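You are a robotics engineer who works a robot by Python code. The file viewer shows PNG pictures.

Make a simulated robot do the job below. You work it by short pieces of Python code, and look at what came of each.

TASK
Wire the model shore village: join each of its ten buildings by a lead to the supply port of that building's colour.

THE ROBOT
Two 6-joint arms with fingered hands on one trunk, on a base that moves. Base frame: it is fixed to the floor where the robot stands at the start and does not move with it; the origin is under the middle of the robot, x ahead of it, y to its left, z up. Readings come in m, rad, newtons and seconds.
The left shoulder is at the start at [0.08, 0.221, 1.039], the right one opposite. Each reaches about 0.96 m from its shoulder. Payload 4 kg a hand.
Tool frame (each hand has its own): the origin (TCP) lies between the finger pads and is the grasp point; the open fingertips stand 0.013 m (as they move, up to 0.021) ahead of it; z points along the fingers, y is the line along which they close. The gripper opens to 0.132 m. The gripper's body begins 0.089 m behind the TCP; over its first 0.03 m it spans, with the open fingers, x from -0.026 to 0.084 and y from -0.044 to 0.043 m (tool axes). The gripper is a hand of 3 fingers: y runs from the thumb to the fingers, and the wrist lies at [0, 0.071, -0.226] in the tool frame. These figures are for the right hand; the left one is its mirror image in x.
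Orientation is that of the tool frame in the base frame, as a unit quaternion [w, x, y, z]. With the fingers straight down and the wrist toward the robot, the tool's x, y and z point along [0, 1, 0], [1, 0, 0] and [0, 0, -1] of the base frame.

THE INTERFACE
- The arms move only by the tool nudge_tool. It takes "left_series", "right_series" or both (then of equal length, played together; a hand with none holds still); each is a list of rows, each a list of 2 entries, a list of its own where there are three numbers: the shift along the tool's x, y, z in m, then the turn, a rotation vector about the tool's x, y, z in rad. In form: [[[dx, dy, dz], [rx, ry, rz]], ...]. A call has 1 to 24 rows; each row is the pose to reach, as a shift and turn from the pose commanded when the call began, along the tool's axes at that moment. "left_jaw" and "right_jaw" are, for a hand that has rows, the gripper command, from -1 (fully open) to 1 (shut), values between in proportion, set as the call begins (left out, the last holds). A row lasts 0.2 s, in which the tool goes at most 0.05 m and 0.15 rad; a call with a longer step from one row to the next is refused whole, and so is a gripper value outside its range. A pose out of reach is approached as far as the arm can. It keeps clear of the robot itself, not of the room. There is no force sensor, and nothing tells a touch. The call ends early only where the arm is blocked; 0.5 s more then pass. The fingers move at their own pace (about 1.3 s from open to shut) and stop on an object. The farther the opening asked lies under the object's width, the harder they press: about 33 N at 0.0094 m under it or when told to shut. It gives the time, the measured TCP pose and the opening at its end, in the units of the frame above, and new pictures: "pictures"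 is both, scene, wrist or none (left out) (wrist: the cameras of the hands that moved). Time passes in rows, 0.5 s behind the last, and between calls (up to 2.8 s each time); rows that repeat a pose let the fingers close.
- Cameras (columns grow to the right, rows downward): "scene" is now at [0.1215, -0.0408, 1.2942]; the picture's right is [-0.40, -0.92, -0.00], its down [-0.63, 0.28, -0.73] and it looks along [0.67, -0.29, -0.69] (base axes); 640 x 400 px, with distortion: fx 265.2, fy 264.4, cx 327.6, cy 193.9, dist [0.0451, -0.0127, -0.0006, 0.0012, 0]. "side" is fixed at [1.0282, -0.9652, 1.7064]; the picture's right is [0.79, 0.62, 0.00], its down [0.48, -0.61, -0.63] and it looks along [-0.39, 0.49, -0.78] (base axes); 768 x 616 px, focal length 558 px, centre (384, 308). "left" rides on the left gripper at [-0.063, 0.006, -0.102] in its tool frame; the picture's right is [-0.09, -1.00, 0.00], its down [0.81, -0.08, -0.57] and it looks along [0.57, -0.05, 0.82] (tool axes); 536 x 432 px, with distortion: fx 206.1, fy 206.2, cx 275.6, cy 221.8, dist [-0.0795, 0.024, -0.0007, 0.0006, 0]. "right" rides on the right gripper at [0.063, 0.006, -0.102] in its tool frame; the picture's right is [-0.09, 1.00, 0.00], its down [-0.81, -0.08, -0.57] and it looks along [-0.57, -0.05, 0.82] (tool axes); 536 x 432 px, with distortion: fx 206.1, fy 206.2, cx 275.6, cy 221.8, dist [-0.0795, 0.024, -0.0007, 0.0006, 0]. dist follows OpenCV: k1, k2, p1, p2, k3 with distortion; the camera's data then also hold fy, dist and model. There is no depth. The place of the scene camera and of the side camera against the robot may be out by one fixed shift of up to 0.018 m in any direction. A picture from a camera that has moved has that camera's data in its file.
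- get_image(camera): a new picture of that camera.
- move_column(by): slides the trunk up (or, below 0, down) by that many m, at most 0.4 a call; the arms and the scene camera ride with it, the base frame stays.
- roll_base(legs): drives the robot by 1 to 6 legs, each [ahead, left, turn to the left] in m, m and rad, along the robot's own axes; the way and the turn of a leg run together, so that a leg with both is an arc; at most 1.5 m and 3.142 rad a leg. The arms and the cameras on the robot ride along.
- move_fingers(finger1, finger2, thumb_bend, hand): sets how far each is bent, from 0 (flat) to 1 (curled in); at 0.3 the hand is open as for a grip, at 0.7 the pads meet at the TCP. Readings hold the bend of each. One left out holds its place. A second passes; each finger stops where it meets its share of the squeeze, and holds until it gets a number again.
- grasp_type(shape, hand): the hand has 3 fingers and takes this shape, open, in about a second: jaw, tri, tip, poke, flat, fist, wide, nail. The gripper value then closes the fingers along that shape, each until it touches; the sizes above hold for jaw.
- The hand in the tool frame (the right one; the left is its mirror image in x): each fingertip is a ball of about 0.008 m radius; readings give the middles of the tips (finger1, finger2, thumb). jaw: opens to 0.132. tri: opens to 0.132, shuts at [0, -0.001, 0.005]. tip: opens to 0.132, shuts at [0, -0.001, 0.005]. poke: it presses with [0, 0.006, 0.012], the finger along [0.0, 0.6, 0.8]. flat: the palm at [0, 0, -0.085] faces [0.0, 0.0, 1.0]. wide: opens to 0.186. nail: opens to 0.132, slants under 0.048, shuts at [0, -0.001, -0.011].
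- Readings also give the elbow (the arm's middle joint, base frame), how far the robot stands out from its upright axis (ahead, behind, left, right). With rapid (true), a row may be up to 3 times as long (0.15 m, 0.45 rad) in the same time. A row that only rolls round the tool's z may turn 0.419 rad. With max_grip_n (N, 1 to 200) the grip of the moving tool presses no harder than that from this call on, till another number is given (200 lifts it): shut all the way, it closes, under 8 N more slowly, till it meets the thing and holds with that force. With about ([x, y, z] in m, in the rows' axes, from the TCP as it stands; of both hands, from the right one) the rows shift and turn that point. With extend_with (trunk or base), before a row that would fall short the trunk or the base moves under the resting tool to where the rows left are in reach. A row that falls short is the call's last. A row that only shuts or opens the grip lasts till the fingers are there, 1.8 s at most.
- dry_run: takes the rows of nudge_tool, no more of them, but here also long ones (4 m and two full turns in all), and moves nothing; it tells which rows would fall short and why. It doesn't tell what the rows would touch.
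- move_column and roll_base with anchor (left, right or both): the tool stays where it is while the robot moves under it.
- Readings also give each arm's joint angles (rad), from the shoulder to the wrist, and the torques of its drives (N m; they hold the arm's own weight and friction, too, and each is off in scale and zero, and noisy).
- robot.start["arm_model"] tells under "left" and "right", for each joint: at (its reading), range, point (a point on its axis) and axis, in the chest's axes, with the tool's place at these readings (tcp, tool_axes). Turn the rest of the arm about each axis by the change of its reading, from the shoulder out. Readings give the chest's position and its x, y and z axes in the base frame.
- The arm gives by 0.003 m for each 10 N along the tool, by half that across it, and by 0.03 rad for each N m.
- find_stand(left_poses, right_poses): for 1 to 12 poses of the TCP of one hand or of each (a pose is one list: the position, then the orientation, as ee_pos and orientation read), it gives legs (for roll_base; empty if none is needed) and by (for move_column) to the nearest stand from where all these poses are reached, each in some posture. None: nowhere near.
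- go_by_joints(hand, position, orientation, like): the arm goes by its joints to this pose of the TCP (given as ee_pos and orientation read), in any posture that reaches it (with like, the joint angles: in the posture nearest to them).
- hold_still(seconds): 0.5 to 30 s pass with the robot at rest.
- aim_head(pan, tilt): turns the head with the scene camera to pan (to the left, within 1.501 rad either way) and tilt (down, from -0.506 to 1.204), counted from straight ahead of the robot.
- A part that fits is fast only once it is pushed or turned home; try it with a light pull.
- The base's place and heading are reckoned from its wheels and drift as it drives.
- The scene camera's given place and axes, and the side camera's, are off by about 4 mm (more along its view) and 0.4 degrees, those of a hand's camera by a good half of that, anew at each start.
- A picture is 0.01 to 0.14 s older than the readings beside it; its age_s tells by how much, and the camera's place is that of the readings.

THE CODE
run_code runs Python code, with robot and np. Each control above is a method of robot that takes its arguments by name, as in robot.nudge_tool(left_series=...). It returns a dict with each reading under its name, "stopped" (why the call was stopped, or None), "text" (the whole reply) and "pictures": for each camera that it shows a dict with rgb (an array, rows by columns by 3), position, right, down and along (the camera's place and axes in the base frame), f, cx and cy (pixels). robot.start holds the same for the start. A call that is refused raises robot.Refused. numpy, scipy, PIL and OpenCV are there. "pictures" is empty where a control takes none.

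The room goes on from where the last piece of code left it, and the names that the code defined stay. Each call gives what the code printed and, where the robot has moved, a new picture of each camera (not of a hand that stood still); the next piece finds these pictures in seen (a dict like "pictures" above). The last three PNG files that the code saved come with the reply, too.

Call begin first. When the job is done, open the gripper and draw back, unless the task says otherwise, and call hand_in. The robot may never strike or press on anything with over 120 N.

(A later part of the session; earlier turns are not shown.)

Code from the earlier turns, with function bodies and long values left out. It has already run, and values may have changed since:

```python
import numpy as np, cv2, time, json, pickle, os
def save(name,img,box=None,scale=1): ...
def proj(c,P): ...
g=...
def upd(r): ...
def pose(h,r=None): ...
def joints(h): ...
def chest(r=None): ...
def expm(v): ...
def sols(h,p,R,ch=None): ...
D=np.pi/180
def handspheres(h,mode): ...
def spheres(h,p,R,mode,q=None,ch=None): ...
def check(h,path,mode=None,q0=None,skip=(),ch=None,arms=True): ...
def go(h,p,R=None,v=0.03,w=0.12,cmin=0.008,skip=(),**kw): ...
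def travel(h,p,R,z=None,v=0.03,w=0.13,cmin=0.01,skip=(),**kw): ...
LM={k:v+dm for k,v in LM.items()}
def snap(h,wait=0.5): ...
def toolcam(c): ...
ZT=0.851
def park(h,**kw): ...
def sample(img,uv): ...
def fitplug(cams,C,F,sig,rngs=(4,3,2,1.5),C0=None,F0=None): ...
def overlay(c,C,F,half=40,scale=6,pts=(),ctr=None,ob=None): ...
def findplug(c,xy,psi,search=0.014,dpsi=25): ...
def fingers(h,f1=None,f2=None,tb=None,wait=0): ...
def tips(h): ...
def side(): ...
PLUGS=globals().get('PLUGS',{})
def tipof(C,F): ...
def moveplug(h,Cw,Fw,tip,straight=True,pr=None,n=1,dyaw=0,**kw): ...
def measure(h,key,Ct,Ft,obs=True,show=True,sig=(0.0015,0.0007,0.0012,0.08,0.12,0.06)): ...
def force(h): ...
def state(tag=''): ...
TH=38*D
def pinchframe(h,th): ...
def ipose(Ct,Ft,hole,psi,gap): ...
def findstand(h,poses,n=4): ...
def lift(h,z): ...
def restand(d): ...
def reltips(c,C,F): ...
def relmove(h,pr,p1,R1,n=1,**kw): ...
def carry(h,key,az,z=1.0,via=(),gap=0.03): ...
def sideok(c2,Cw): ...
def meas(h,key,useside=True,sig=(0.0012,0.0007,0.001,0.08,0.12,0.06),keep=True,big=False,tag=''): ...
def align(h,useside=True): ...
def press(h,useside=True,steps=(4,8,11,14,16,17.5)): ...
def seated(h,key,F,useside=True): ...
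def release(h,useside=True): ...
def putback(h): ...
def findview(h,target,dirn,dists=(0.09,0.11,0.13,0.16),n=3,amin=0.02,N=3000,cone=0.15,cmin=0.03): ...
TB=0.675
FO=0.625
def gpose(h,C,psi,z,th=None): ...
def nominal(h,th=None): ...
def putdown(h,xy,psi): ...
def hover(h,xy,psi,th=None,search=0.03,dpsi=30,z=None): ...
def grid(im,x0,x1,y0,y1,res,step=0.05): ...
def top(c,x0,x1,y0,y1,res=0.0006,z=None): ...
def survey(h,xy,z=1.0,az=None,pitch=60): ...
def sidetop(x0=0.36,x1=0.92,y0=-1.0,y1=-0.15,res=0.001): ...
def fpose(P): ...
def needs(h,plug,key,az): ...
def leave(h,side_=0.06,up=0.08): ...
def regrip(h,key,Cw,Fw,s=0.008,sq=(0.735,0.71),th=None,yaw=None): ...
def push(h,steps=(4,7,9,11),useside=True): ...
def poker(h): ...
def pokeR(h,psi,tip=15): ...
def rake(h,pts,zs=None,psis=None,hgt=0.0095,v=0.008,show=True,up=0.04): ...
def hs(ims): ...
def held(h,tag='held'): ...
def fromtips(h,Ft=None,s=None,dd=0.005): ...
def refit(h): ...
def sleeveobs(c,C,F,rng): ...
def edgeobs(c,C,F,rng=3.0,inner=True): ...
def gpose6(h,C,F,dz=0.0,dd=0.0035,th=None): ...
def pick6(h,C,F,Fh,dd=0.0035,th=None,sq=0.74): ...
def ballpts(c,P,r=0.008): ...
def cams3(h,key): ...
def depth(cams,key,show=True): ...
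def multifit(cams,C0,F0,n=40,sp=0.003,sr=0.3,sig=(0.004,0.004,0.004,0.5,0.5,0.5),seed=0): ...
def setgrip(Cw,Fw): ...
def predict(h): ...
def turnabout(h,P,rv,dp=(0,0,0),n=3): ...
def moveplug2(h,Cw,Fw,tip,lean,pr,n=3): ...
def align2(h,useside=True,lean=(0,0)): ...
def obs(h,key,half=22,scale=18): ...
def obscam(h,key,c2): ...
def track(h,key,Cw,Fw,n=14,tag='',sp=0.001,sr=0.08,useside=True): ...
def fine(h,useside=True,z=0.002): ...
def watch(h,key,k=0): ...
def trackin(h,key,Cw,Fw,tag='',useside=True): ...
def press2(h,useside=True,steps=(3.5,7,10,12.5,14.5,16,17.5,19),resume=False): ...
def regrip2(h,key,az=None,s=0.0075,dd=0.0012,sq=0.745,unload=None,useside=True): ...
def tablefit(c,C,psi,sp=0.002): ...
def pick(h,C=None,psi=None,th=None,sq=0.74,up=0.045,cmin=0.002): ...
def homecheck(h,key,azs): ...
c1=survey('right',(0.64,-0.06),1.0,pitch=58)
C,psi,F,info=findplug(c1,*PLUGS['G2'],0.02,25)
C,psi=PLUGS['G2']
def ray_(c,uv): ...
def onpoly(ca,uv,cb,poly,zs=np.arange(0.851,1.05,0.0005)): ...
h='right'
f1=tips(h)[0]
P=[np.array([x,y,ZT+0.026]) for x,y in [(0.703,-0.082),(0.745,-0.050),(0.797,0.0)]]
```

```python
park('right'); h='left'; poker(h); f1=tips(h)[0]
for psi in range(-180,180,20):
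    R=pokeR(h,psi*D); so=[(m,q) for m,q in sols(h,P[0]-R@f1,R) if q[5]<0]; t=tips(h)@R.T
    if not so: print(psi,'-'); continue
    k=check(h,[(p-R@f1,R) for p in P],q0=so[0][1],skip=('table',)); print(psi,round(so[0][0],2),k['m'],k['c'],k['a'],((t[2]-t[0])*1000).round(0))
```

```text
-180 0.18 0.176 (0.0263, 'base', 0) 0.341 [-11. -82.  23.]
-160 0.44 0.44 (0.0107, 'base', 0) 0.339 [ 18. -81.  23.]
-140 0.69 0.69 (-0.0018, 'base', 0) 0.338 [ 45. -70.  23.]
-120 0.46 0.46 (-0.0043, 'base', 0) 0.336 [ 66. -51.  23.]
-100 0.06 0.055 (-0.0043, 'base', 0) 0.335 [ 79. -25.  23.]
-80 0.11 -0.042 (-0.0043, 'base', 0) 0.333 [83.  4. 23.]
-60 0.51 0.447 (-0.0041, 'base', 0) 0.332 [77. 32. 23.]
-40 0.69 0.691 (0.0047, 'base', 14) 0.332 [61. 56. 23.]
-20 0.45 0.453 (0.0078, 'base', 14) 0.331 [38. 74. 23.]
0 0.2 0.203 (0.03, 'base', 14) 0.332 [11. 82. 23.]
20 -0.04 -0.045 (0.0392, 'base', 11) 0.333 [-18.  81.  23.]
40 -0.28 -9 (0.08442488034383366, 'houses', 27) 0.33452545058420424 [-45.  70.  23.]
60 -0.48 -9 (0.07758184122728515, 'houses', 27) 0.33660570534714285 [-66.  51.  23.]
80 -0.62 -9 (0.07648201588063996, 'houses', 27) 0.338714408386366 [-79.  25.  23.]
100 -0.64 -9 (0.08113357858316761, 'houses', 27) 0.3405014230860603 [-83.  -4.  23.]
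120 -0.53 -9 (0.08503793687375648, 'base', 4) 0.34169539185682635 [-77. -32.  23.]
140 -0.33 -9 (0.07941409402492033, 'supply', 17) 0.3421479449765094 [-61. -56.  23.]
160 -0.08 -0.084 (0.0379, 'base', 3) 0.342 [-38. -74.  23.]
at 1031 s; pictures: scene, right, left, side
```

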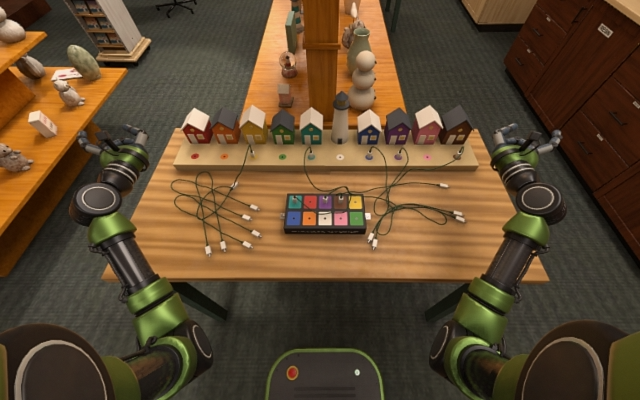

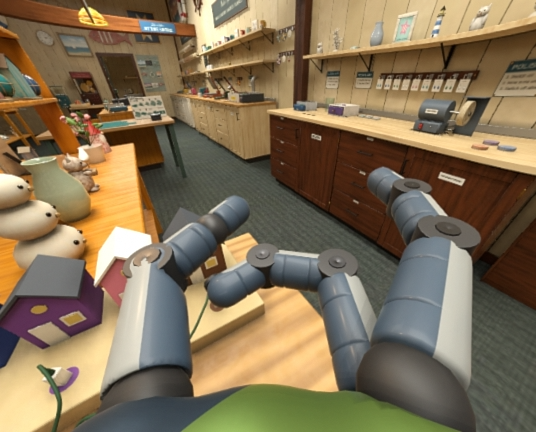

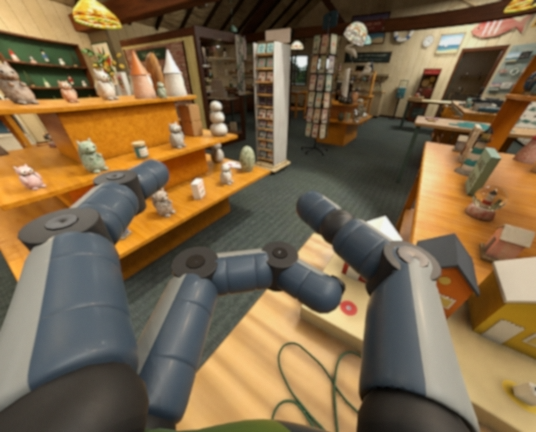

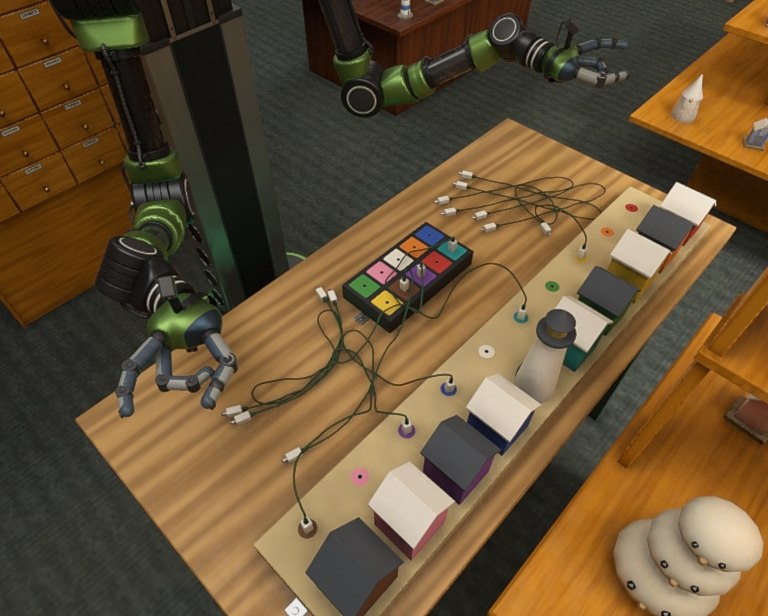

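```python
rake(h,[(0.700,-0.082),(0.745,-0.050),(0.797,0.005)],psis=(-172,),hgt=0.026,up=0.03)
s=side(); save('v2.png',cv2.resize(s['rgb'][130:290,470:660],None,fx=6,fy=6,interpolation=cv2.INTER_CUBIC))
```

```text
rake psi -172
start err [-1.4 -0.1  0.2]
at 1044 s; pictures: scene, left, side, r.png, v2.png
```

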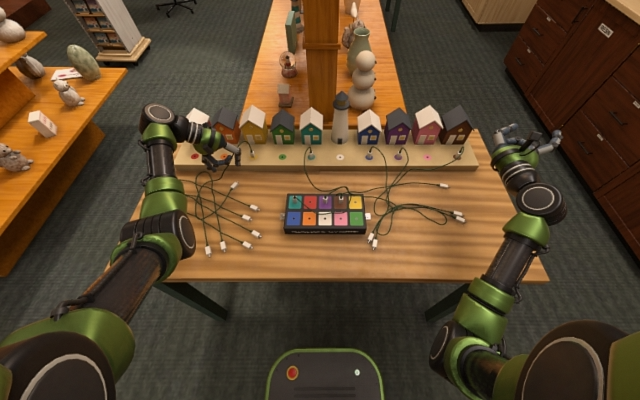

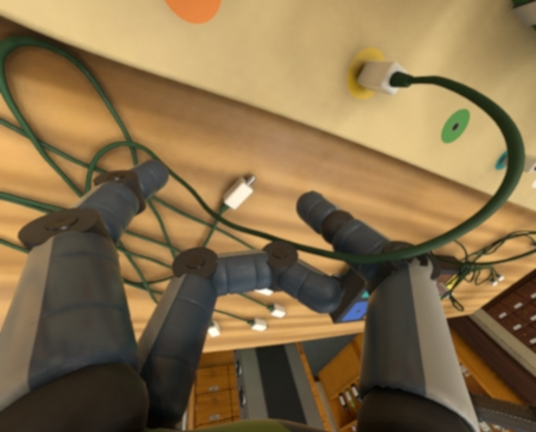

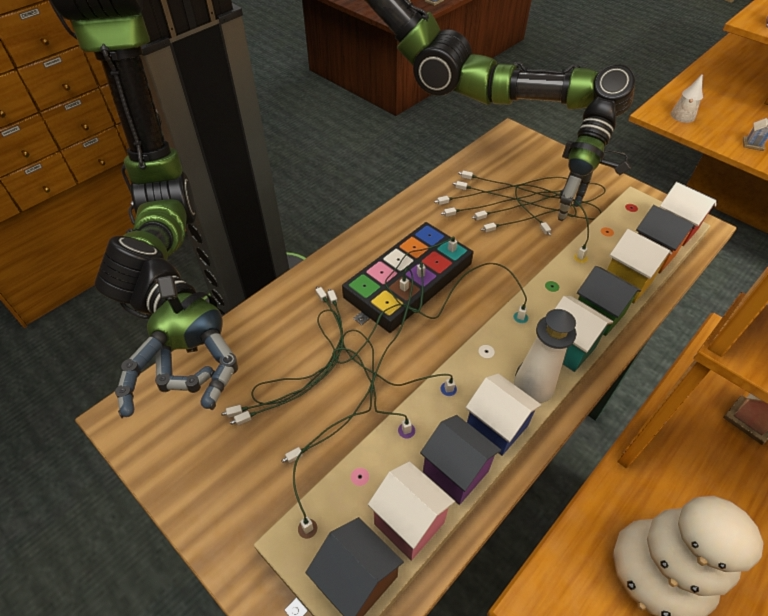

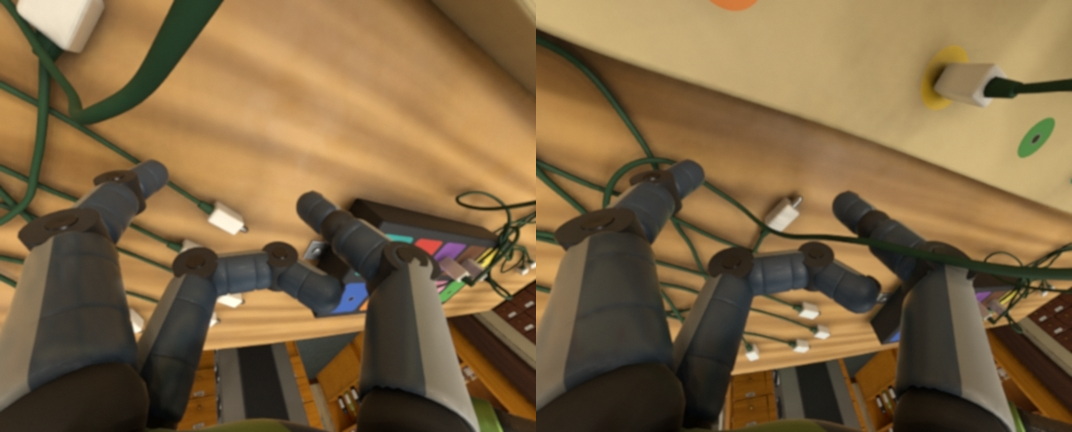

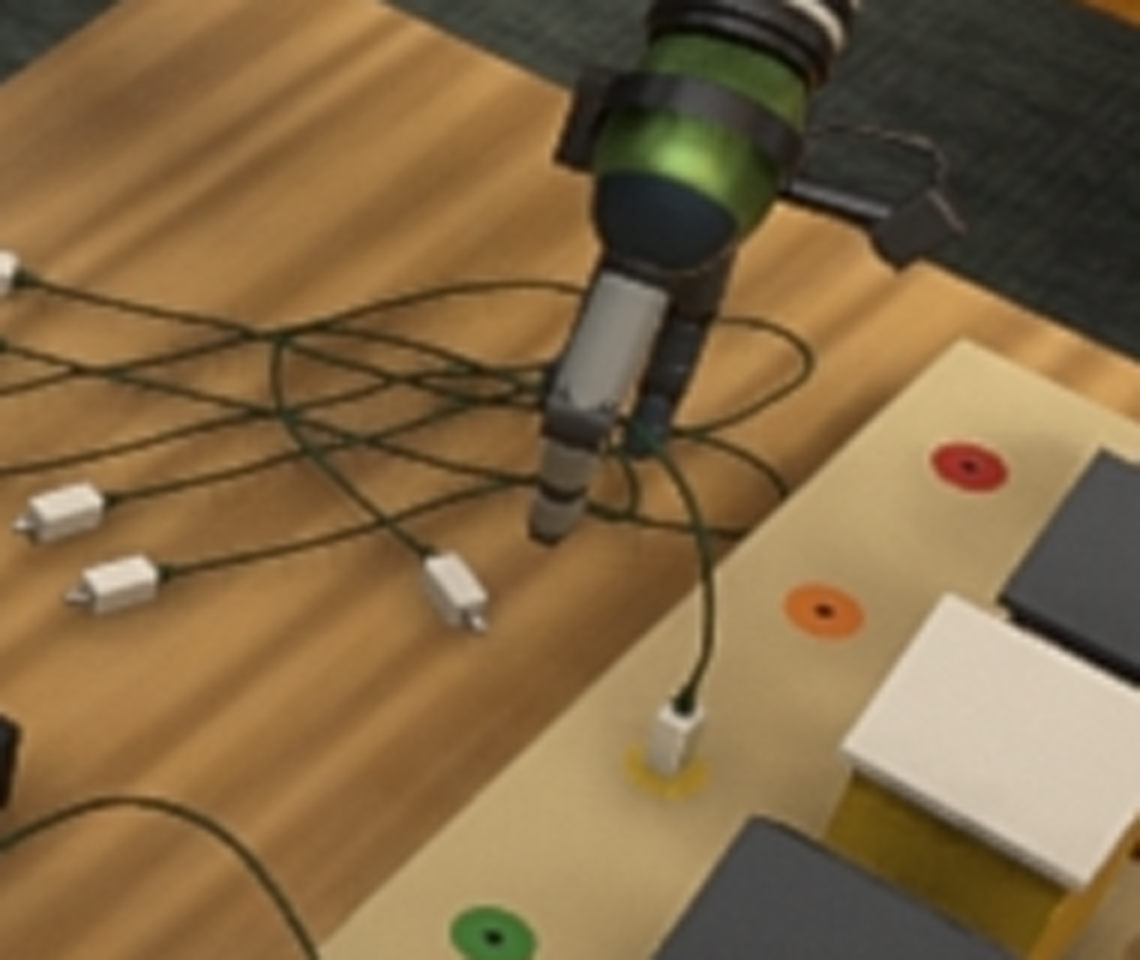

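```python
go(h,pose(h)[0]+[-0.08,0.02,0.02],v=0.015); go(h,pose(h)[0]+[-0.02,0,0.06],v=0.02)
c1=survey('left',(0.66,-0.02),1.0,pitch=58)
save('v1.png',top(c1,0.55,0.9,-0.2,0.2,0.0004))
s=side(); save('v2.png',cv2.resize(s['rgb'][130:290,470:660],None,fx=6,fy=6,interpolation=cv2.INTER_CUBIC))
C,psi,F,info=findplug(c1,*PLUGS['G2'],0.02,25); print(C,psi/D,info['score'])
```

```text
Traceback (most recent call last):
  File "code168", line 1, in <module>
    go(h,pose(h)[0]+[-0.08,0.02,0.02],v=0.015); go(h,pose(h)[0]+[-0.02,0,0.06],v=0.02)
                                                ~~^^^^^^^^^^^^^^^^^^^^^^^^^^^^^^^^^^^^
RuntimeError: path refused: {'m': -0.006, 'c': (0.099, 'table', 0), 'a': 0.35, 'q': array([ 0.4103,  0.5531,  0.    ,  1.5812,  1.1079, -2.0133,  1.97  ])}
at 1045 s; pictures: scene, left, side
```

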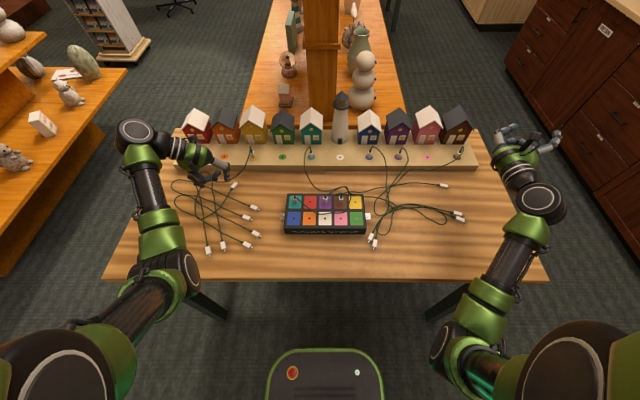

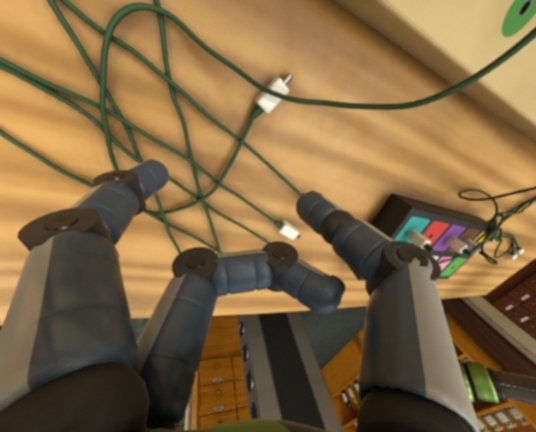

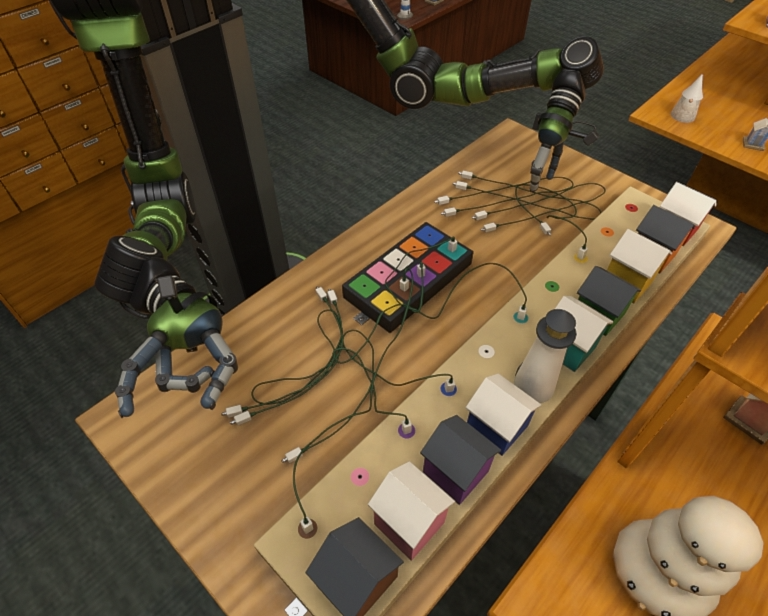

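```python
c4=snap('left'); s=side()
a=cv2.resize(s['rgb'][170:270,510:620],None,fx=9,fy=9,interpolation=cv2.INTER_CUBIC); save('v2.png',a)
def cordpts(ca,uvs,cb,zs=np.arange(0.853,1.0,0.001)):
    f=cb['rgb'].astype(np.float32); dark=np.clip(f[...,1]-f[...,0]+25,0,60)
    for uv in uvs:
        d=ray_(ca,np.array(uv,float)); P=ca['position']+np.outer((zs-ca['position'][2])/d[2],d); v=sample(dark,proj(cb,P))
        pk=[i for i in range(1,len(v)-1) if v[i]>=v[i-1] and v[i]>v[i+1] and v[i]>3]; print(uv,[P[i].round(3).tolist() for i in pk])
cordpts(c4,[(140,7),(200,42),(240,72),(272,92),(330,104),(400,106),(470,80)],s)
```

```text
(140, 7) [[0.789, 0.036, 0.865]]
(200, 42) [[0.783, 0.003, 0.857], [0.777, 0.001, 0.91], [0.774, 0.0, 0.944]]
(240, 72) [[0.771, -0.023, 0.875], [0.77, -0.021, 0.894], [0.769, -0.017, 0.925], [0.768, -0.015, 0.944]]
(272, 92) [[0.763, -0.053, 0.854], [0.763, -0.052, 0.86], [0.764, -0.044, 0.89], [0.764, -0.04, 0.903], [0.764, -0.032, 0.934], [0.764, -0.031, 0.939]]
(330, 104) [[0.765, -0.086, 0.893], [0.765, -0.075, 0.913], [0.765, -0.071, 0.921], [0.765, -0.069, 0.925], [0.765, -0.055, 0.95], [0.765, -0.052, 0.955]]
(400, 106) [[0.775, -0.12, 0.922], [0.774, -0.105, 0.938], [0.773, -0.098, 0.945], [0.773, -0.095, 0.948], [0.771, -0.077, 0.967], [0.771, -0.073, 0.971]]
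(470, 80) [[0.82, -0.252, 0.859], [0.797, -0.146, 0.937], [0.791, -0.119, 0.957], [0.788, -0.109, 0.965], [0.784, -0.088, 0.98], [0.781, -0.076, 0.989]]
at 1046 s; pictures: scene, side, v2.png
```

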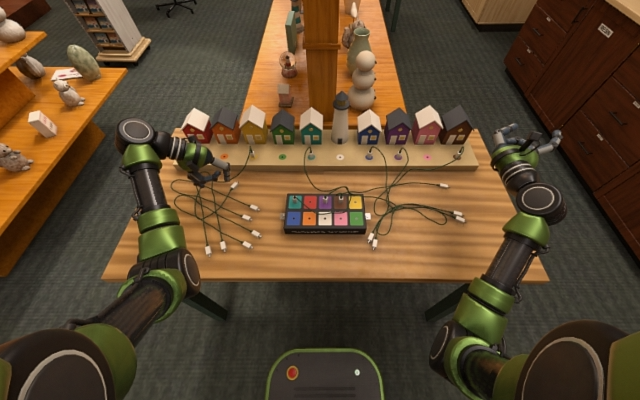

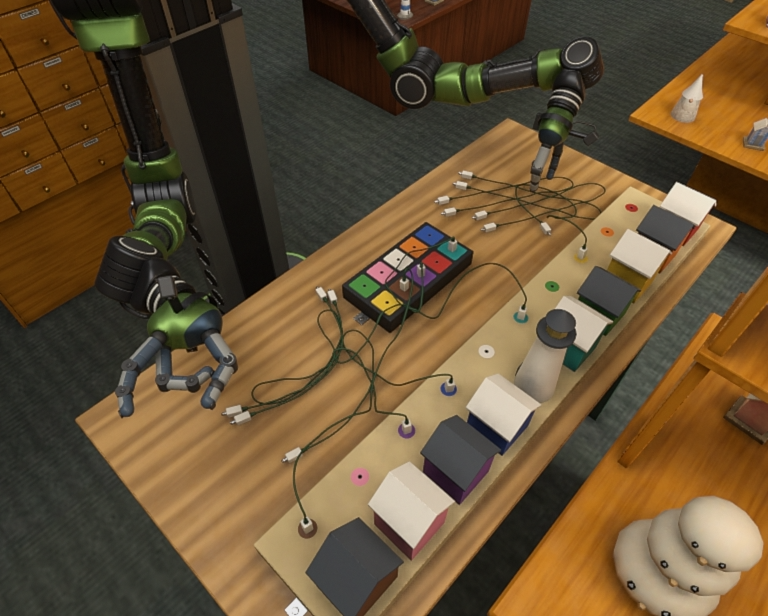

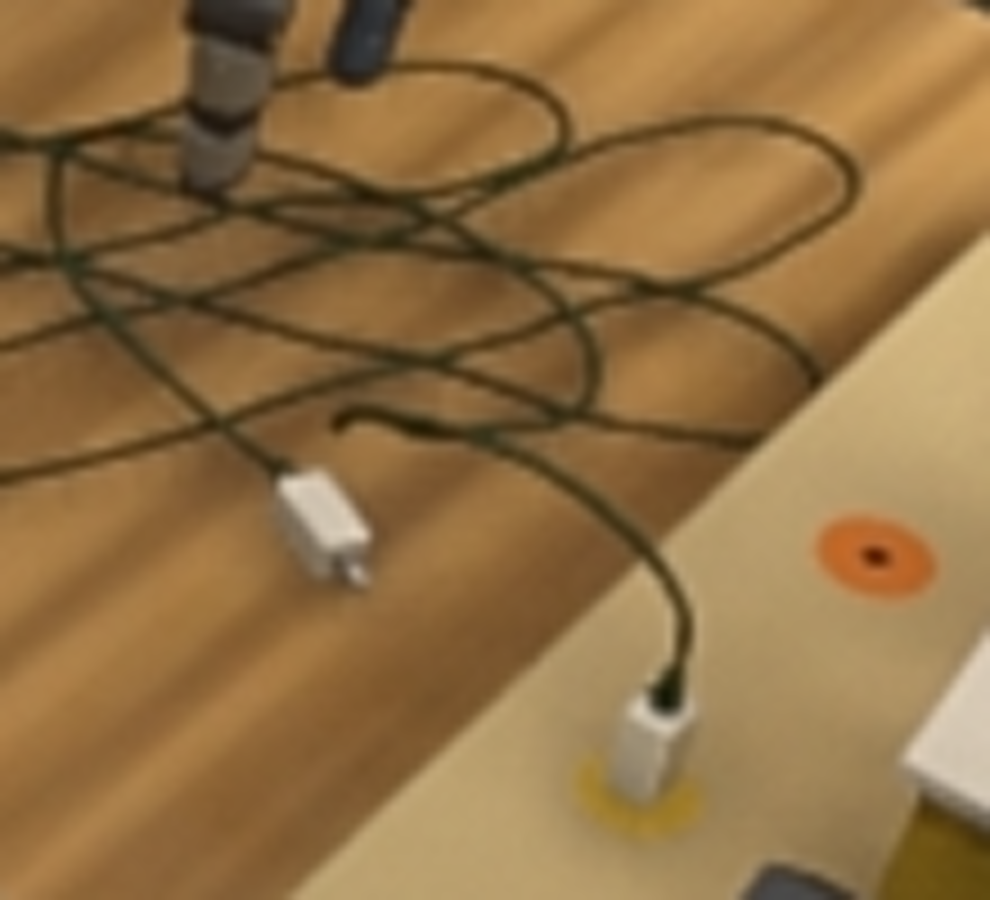

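```python
C,psi=PLUGS['G2']; a=np.array([np.cos(psi),np.sin(psi),0]); fingers(h,FO,None,TB)
p,R=gpose(h,C-0.055*a,psi,0.06); travel(h,p,R); c=snap(h)
C,psi,F,info=findplug(c,C,psi,0.01,8); print(C,psi/D,info['score']); ims=[c['rgb']]
go(h,*gpose(h,C-0.045*a,psi,0.023),v=0.015,cmin=0.002); go(h,*gpose(h,C+0.008*a,psi,0.023),v=0.01,cmin=0.002); go(h,*gpose(h,C,psi,0.027),v=0.01,cmin=0.002)
ims.append(snap(h)['rgb']); save('v1.png',hs(ims)); g.pk=dict(h=h,C=C,psi=psi,th=TH)
```

```text
[ 0.7598 -0.0523  0.857 ] -35.15054819951625 122.65668487548828
at 1059 s; pictures: scene, left, side, v1.png
```

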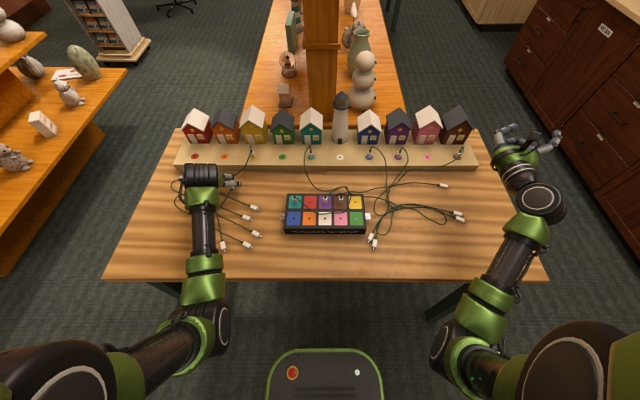

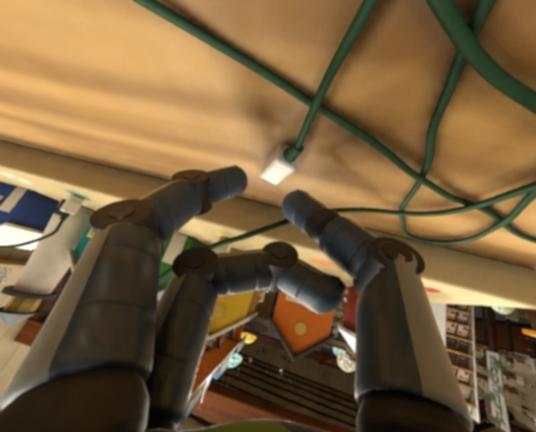

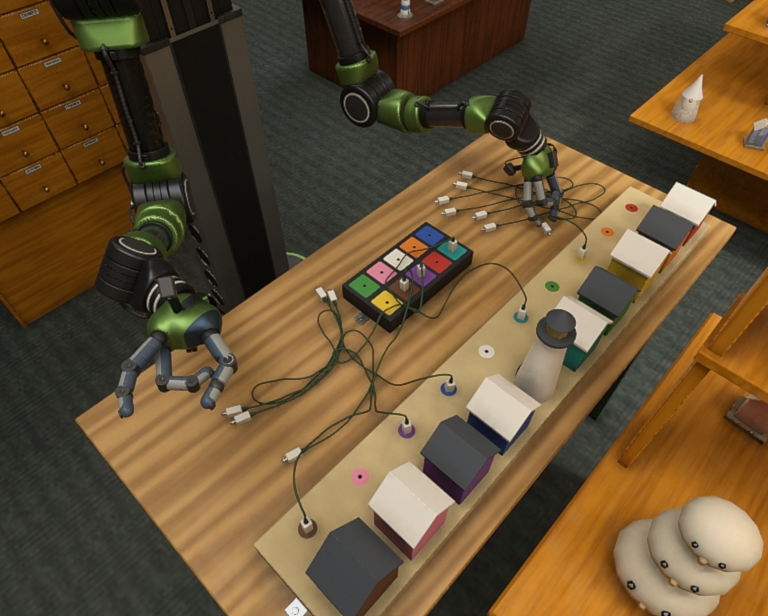

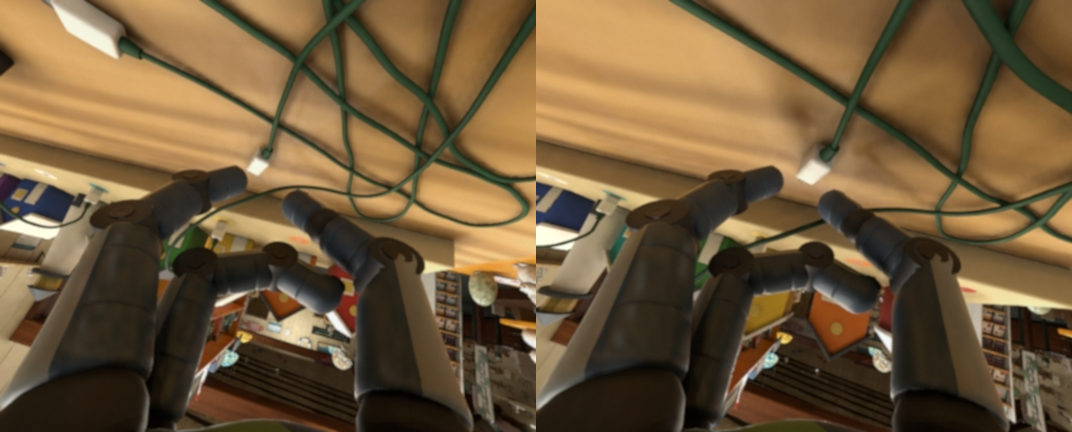

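```python
pick(h)
s=side(); save('v2.png',cv2.resize(s['rgb'][130:290,430:640],None,fx=5,fy=5,interpolation=cv2.INTER_CUBIC))
```

```text
tips [[-6.7, 18.8, -4.5], [-3.9, -17.5, -5.6]] sc 37 err 2.1 -1.8 1.2 [0.62, 1.0, 0.66]
tips [[-8.3, 19.3, -3.5], [-6.4, -18.8, -4.8]] sc 36 err -0.4 -3.1 0.4 [0.62, 1.0, 0.65]
tips [[-6.1, 20.5, -2.6], [-5.0, -18.6, -4.7]] sc 33 err 1.0 -2.9 0.3 [0.62, 1.0, 0.64]
tips [[-8.0, 23.3, -4.7], [-6.1, -16.2, -4.9]] sc 36 err -0.1 -0.5 0.5 [0.62, 1.0, 0.64]
bend [0.74, 1.0, 0.63]
Traceback (most recent call last):
  File "code171", line 1, in <module>
    pick(h)
    ~~~~^^^
cv2.error: OpenCV(4.12.0) /io/opencv/modules/imgproc/src/imgwarp.cpp:1703: error: (-215:Assertion failed) !_map1.empty() in function 'remap'
at 1070 s; pictures: scene, left, side
```

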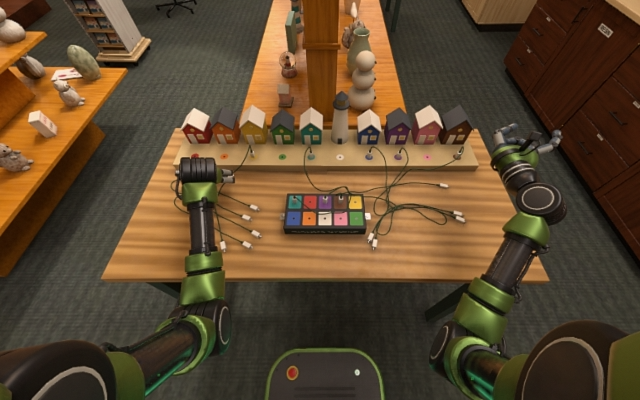

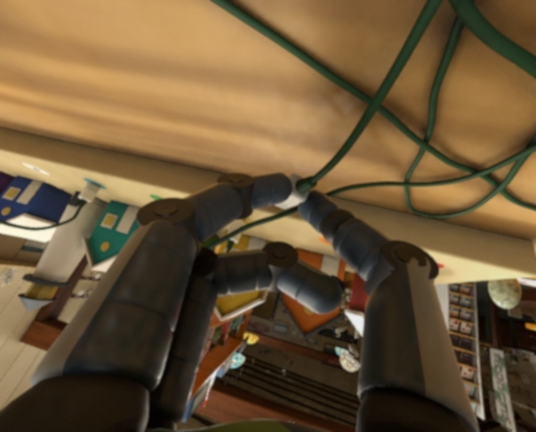

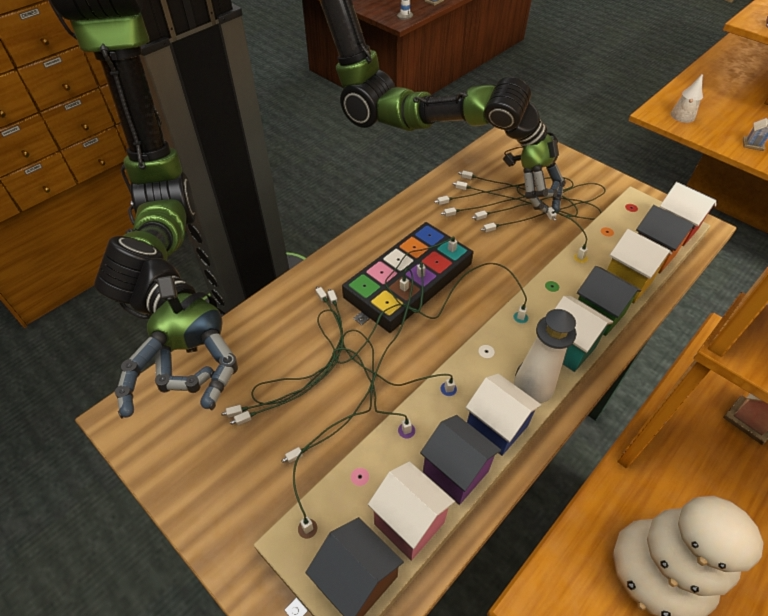

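```python
src='''
def refit(h,n=24):
    c=snap(h); C0,F0=fromtips(h); rs=np.random.RandomState(1); res=[]
    for i in range(n):
        tc=toolcam(c); tc['pose']=(np.zeros(3),np.eye(3))
        C1=C0+F0@(rs.randn(3)*[0.0015,0.0005,0.0015])*(i>0); F1=F0@expm(rs.randn(3)*0.12*(i>0))
        try: C_,F_,info=fitplug([tc],C1,F1,(0.003,0.0008,0.002,0.15,0.2,0.15),C0=C0,F0=F0)
        except Exception: continue
        o=info['ob'][0]; e=((proj(tc,o['P']@F_.T+C_)-o['uv'])*o['n']).sum(1); res.append(((o['w']*np.exp(-e*e/0.5)).sum(),C_,F_,info))
    res.sort(key=lambda r:-r[0]); s,g.Ct,g.Ft,info=res[0]; tp=tips(h)
    print('refit',[round(r[0],1) for r in res[:5]],(info['x'][:3]*1000).round(1),(info['x'][3:6]/D).round(1),'tips',(((tp-g.Ct)@g.Ft)[[0,2]]*1000).round(1).tolist())
    return overlay(tc,g.Ct,g.Ft,40,6)
'''
open('/workdir/lib30.py','a').write(src); exec(src); g.h=h
tp=tips(h); print(tp,g.r['left_bend'],1000*np.linalg.norm(tp[0]-tp[2])); save('p.png',refit(h))
```

```text
[[-0.0121 -0.0021  0.0011]
 [ 0.0117 -0.0224 -0.0446]
 [-0.0007 -0.0237  0.0044]] [0.75, 1.0, 0.62] 24.645689278249048
refit [13.3, 12.7, 12.6, 12.1, 11.6] [ 2.9 -0.1 -0.1] [-4.7 -1.4 -2.2] tips [[-9.5, 12.4, -3.6], [-8.6, -12.1, -5.7]]
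at 1071 s; pictures: scene, side, p.png
```

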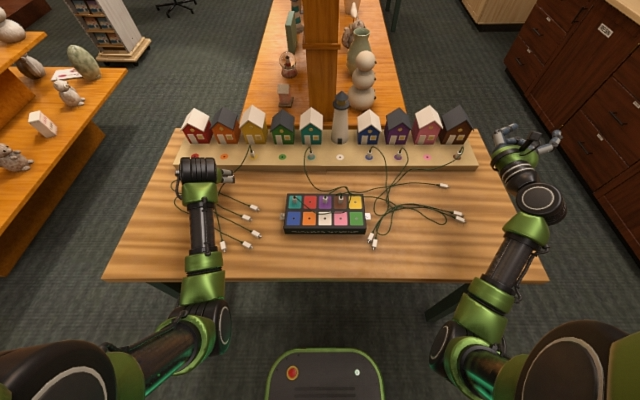

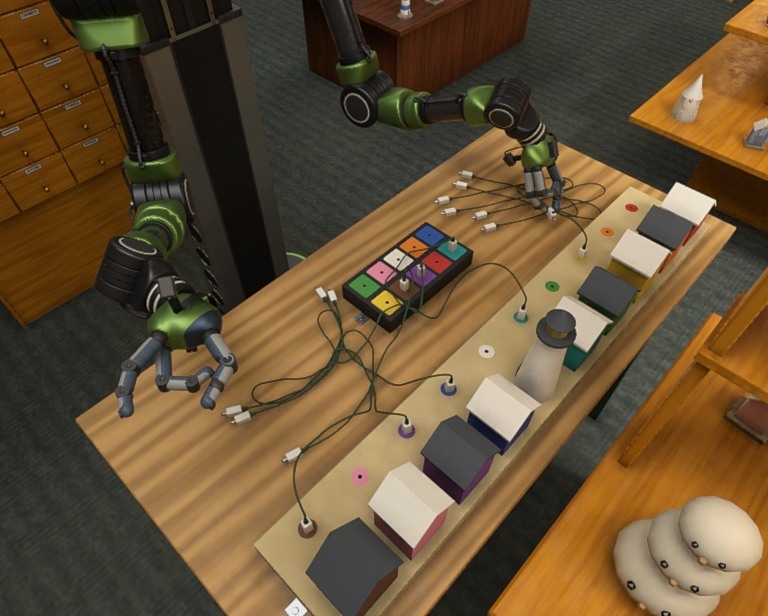

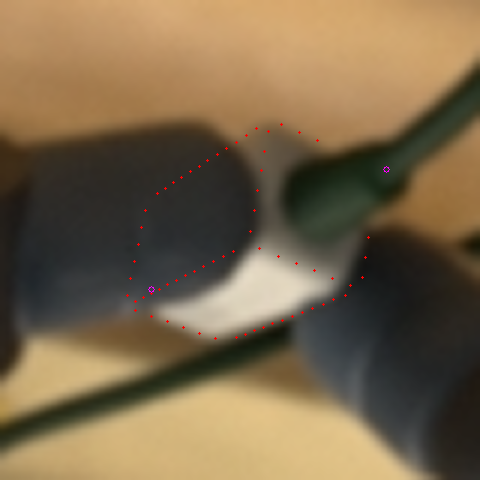

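```python
def sv(x0=0.48,x1=0.9,y0=-0.33,y1=0.2,res=0.0009): return top(side(),x0,x1,y0,y1,res)
def scn():
    sc=robot.get_image(camera='scene')['pictures']['scene']; return sc
key='Syellow'; homecheck(h,key,(-20,-10,0,10))
p,R=pose(h); go(h,[0.70,-0.05,0.905],v=0.012); ims=[sv()]
pi,Ri=ipose(g.Ct,g.Ft,LM[key],-10*D,0.06)
travel(h,[0.62,-0.10,0.96],Ri,z=0.93,v=0.02); ims.append(sv())
go(h,[0.60,-0.20,0.99],v=0.012); ims.append(sv())
save('v1.png',hs(ims))
```

```text
-20 [0.79] (-0.009, 'Sbrown', 2) (-0.009, 'Sbrown', 2)
-10 [0.77] (-0.006848588099006783, 'Sbrown', 2) (-0.006848588099006783, 'Sbrown', 2)
0 [0.78] (-0.0006834286038885484, 'Sbrown', 1) (-0.0006834286038885484, 'Sbrown', 1)
10 [0.18] (0.004636355896850481, 'Sbrown', 1) (0.004636355896850481, 'Sbrown', 1)
at 1084 s; pictures: scene, left, side, v1.png
```

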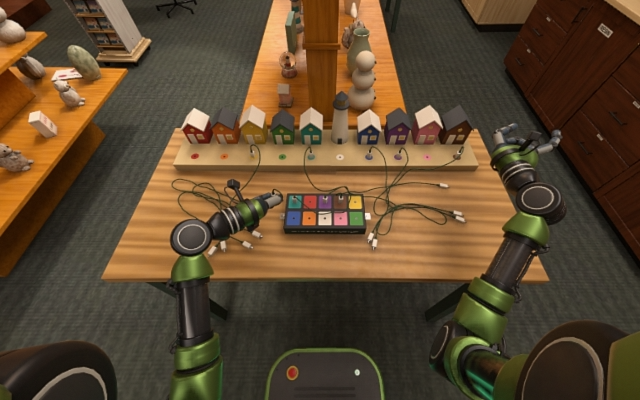

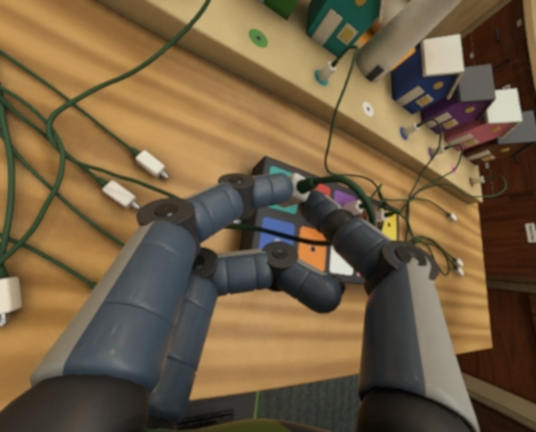

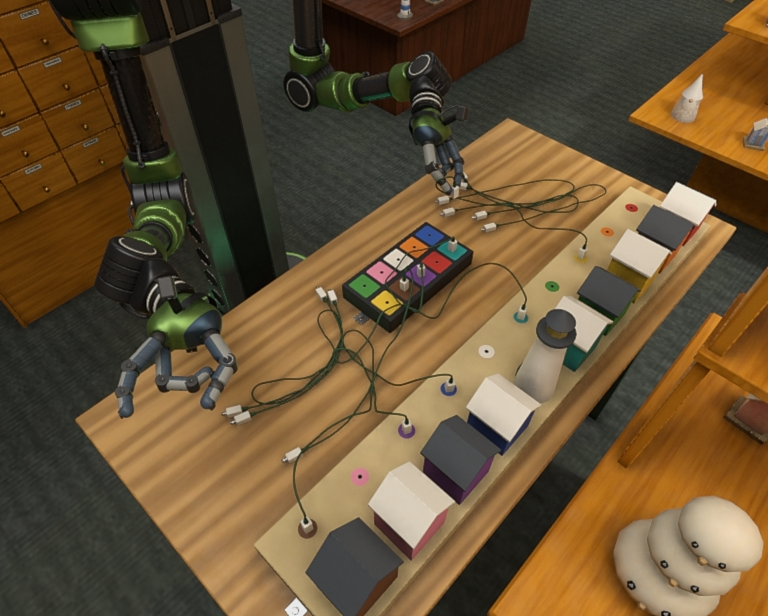

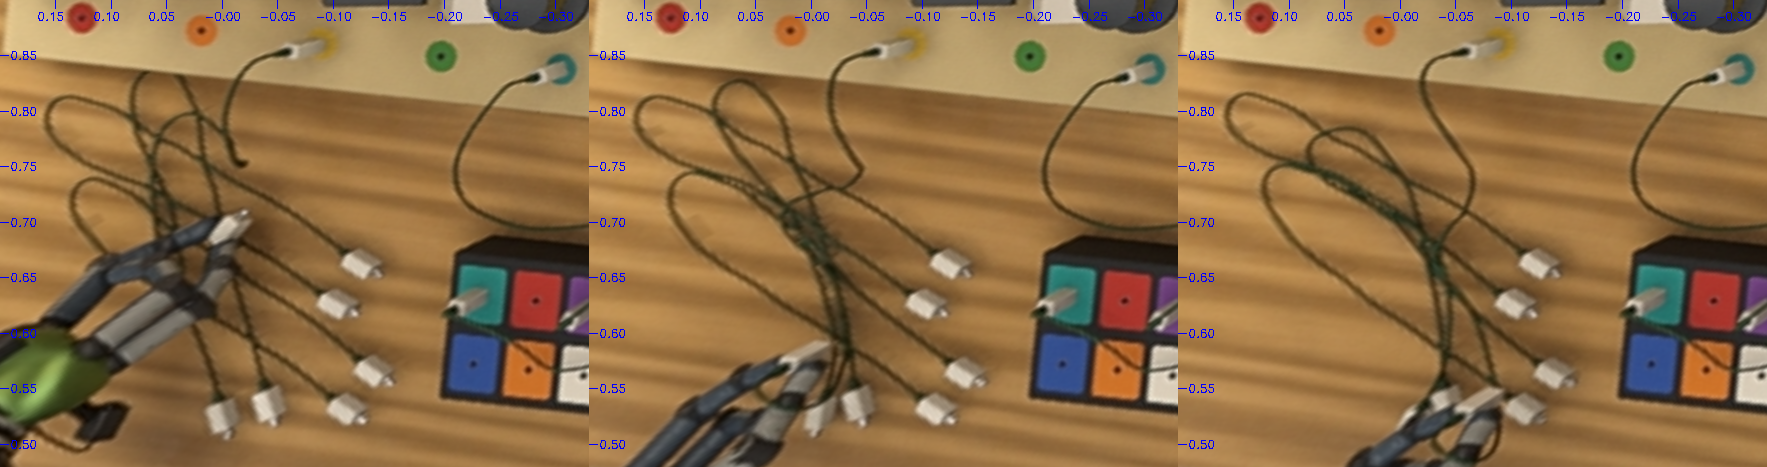

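```python
src='''
_hs0=globals().get('_hs0',handspheres)
def handspheres(h,mode):
    L=_hs0(h,mode)
    if mode=='pinch' and getattr(g,'tight',False):
        tp=tips(h); sg=1 if h=='right' else -1
        d1=tp[0]-np.array([0.012*sg,0.015,0.005]); d2=tp[2]-np.array([0,-0.016,0.004]); L=L.copy()
        for i,w in enumerate((1,0.92,0.85,0.7,0.55,0.28,0)): L[i,:3]+=w*d1; L[14+i,:3]+=w*d2
    return L
'''
open('/workdir/lib30.py','a').write(src); exec(src); g.tight=True
homecheck(h,key,(0,5,10,15,20))
c=snap(h); pp,RR=c['pose']; P_,r_=spheres(h,pp,RR,'pinch'); im=cv2.resize(c['rgb'],None,fx=2,fy=2)
for a_,b_ in zip(P_[:21],r_[:21]):
    q=proj(c,a_); cv2.circle(im,tuple((q*2).astype(int).tolist()),int(2*b_*c['f']/((a_-c['position'])@c['along'])),(255,255,0),1)
save('v1.png',im)
def margins(h,poses,ch=None): return [round(max([m for m,q in sols(h,p,R,ch) if q[5]<0]+[-9]),2) for p,R in poses]
Ri=lambda az:ipose(g.Ct,g.Ft,LM[key],az*D,0)[1]
poses=[(np.array([0.62,-0.13,1.10]),Ri(35)),(np.array([0.56,-0.22,1.02]),Ri(35)),(np.array([0.58,-0.42,0.98]),Ri(20)),ipose(g.Ct,g.Ft,LM[key],15*D,-0.01)]
c0,Rc=chest()
for d in ([0,0,0],[0,0,0.1],[0,0,0.2],[0,-0.15,0],[0,-0.25,0],[0,-0.15,0.1],[-0.05,-0.15,0.2],[0,-0.3,0.1]): print(d,margins(h,poses,(c0+Rc@np.array(d),Rc)))
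```

```text
0 [0.78] (0.0068332223633218985, 'Sbrown', 2) (0.0068332223633218985, 'Sbrown', 2)
5 [0.48] (0.0075485080256132535, 'supply', 11) (0.009506335409995318, 'Sbrown', 2)
10 [0.19] (0.0075485080256132535, 'supply', 11) (0.012264988273023037, 'Sbrown', 2)
15 [-0.04] (0.0075485080256132535, 'supply', 11) (0.015062455376421006, 'Sbrown', 2)
20 [-0.06] (0.0075485080256132535, 'supply', 11) (0.01786867149202139, 'Sbrown', 2)
[0, 0, 0] [0.07, 0.1, -0.0, -0.04]
[0, 0, 0.1] [0.26, -0.08, 0.05, 0.32]
[0, 0, 0.2] [0.5, 0.39, 0.59, 0.72]
[0, -0.15, 0] [0.12, 0.09, 0.33, 0.61]
[0, -0.25, 0] [0.27, 0.15, 0.26, 0.54]
[0, -0.15, 0.1] [0.3, 0.34, 0.31, 0.8]
[-0.05, -0.15, 0.2] [0.66, 0.74, 0.19, 0.17]
[0, -0.3, 0.1] [0.53, 0.45, 0.53, 0.84]
at 1089 s; pictures: scene, side, v1.png
```

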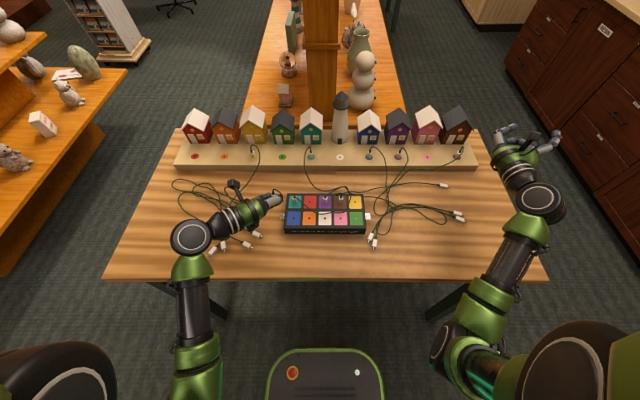

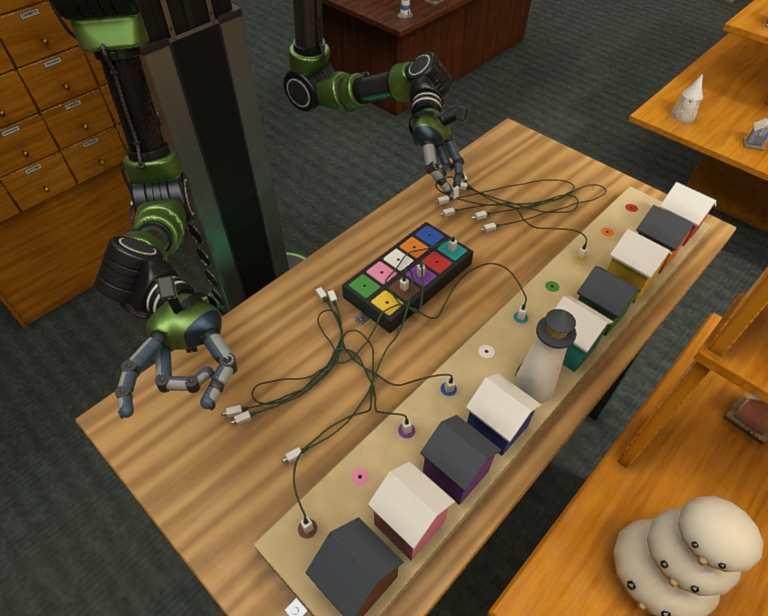

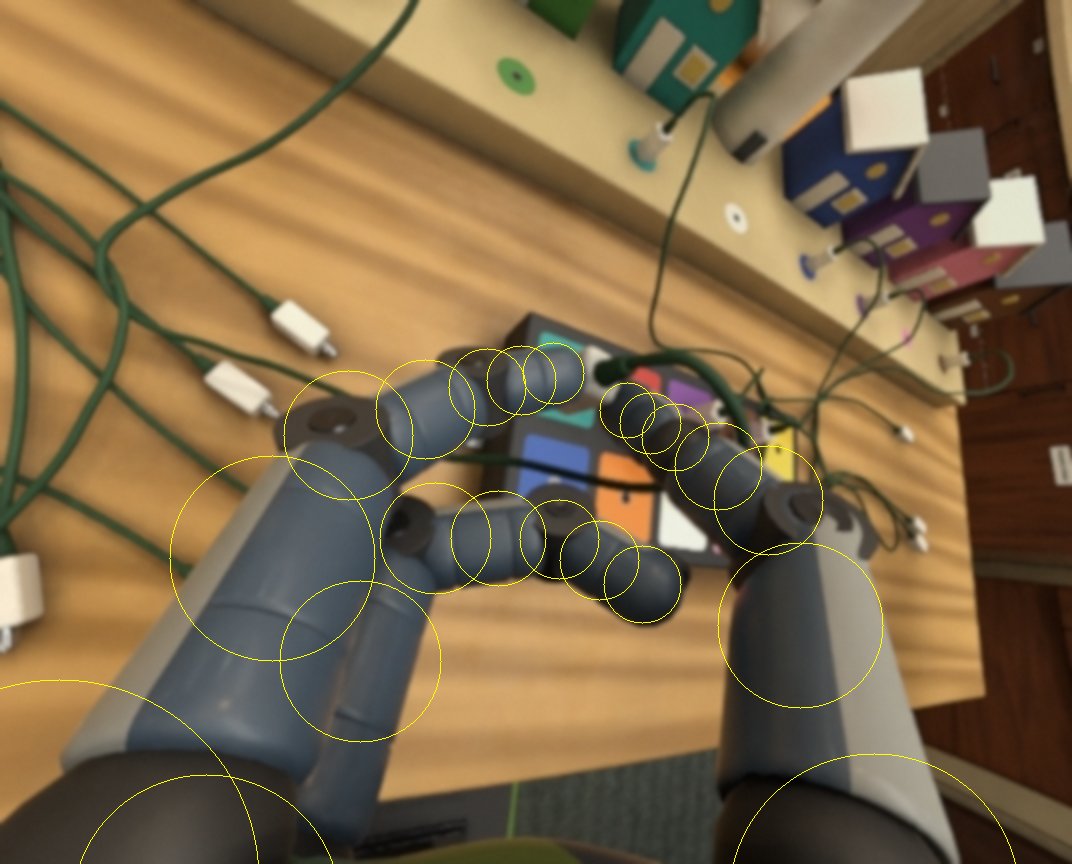

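```python
p0,R0=pose(h); r=upd(robot.move_column(by=0.2,anchor='left')); print(r['stopped'],pose(h)[0]-p0,chest()[0],joints(h).round(2))
go(h,[0.64,-0.10,1.09],v=0.015); ims=[snap(h)['rgb']]
go(h,[0.63,-0.10,1.09],Ri(40),v=0.02); ims.append(snap(h)['rgb'])
go(h,[0.555,-0.16,1.04],Ri(38),v=0.015); ims.append(snap(h)['rgb'])
save('v1.png',hs(ims)); save('v2.png',sv(res=0.0006))
```

```text
None [-0.0005 -0.0005 -0.0005] [ 0.0614 -0.2957  1.5595] [ 0.16 -0.24  0.    1.68  1.39 -1.04  0.8 ]
Traceback (most recent call last):
  File "code175", line 4, in <module>
    go(h,[0.555,-0.16,1.04],Ri(38),v=0.015); ims.append(snap(h)['rgb'])
    ~~^^^^^^^^^^^^^^^^^^^^^^^^^^^^^^^^^^^^^
RuntimeError: path refused: {'m': -8, 'c': (0.16578551505926456, 'Steal', 14), 'a': 0.3232780230262436, 'q': array([-0.3251, -0.4063,  0.    ,  1.99  , -0.8262, -0.3551, -3.0319])}
at 1103 s; pictures: scene, right, left, side
```

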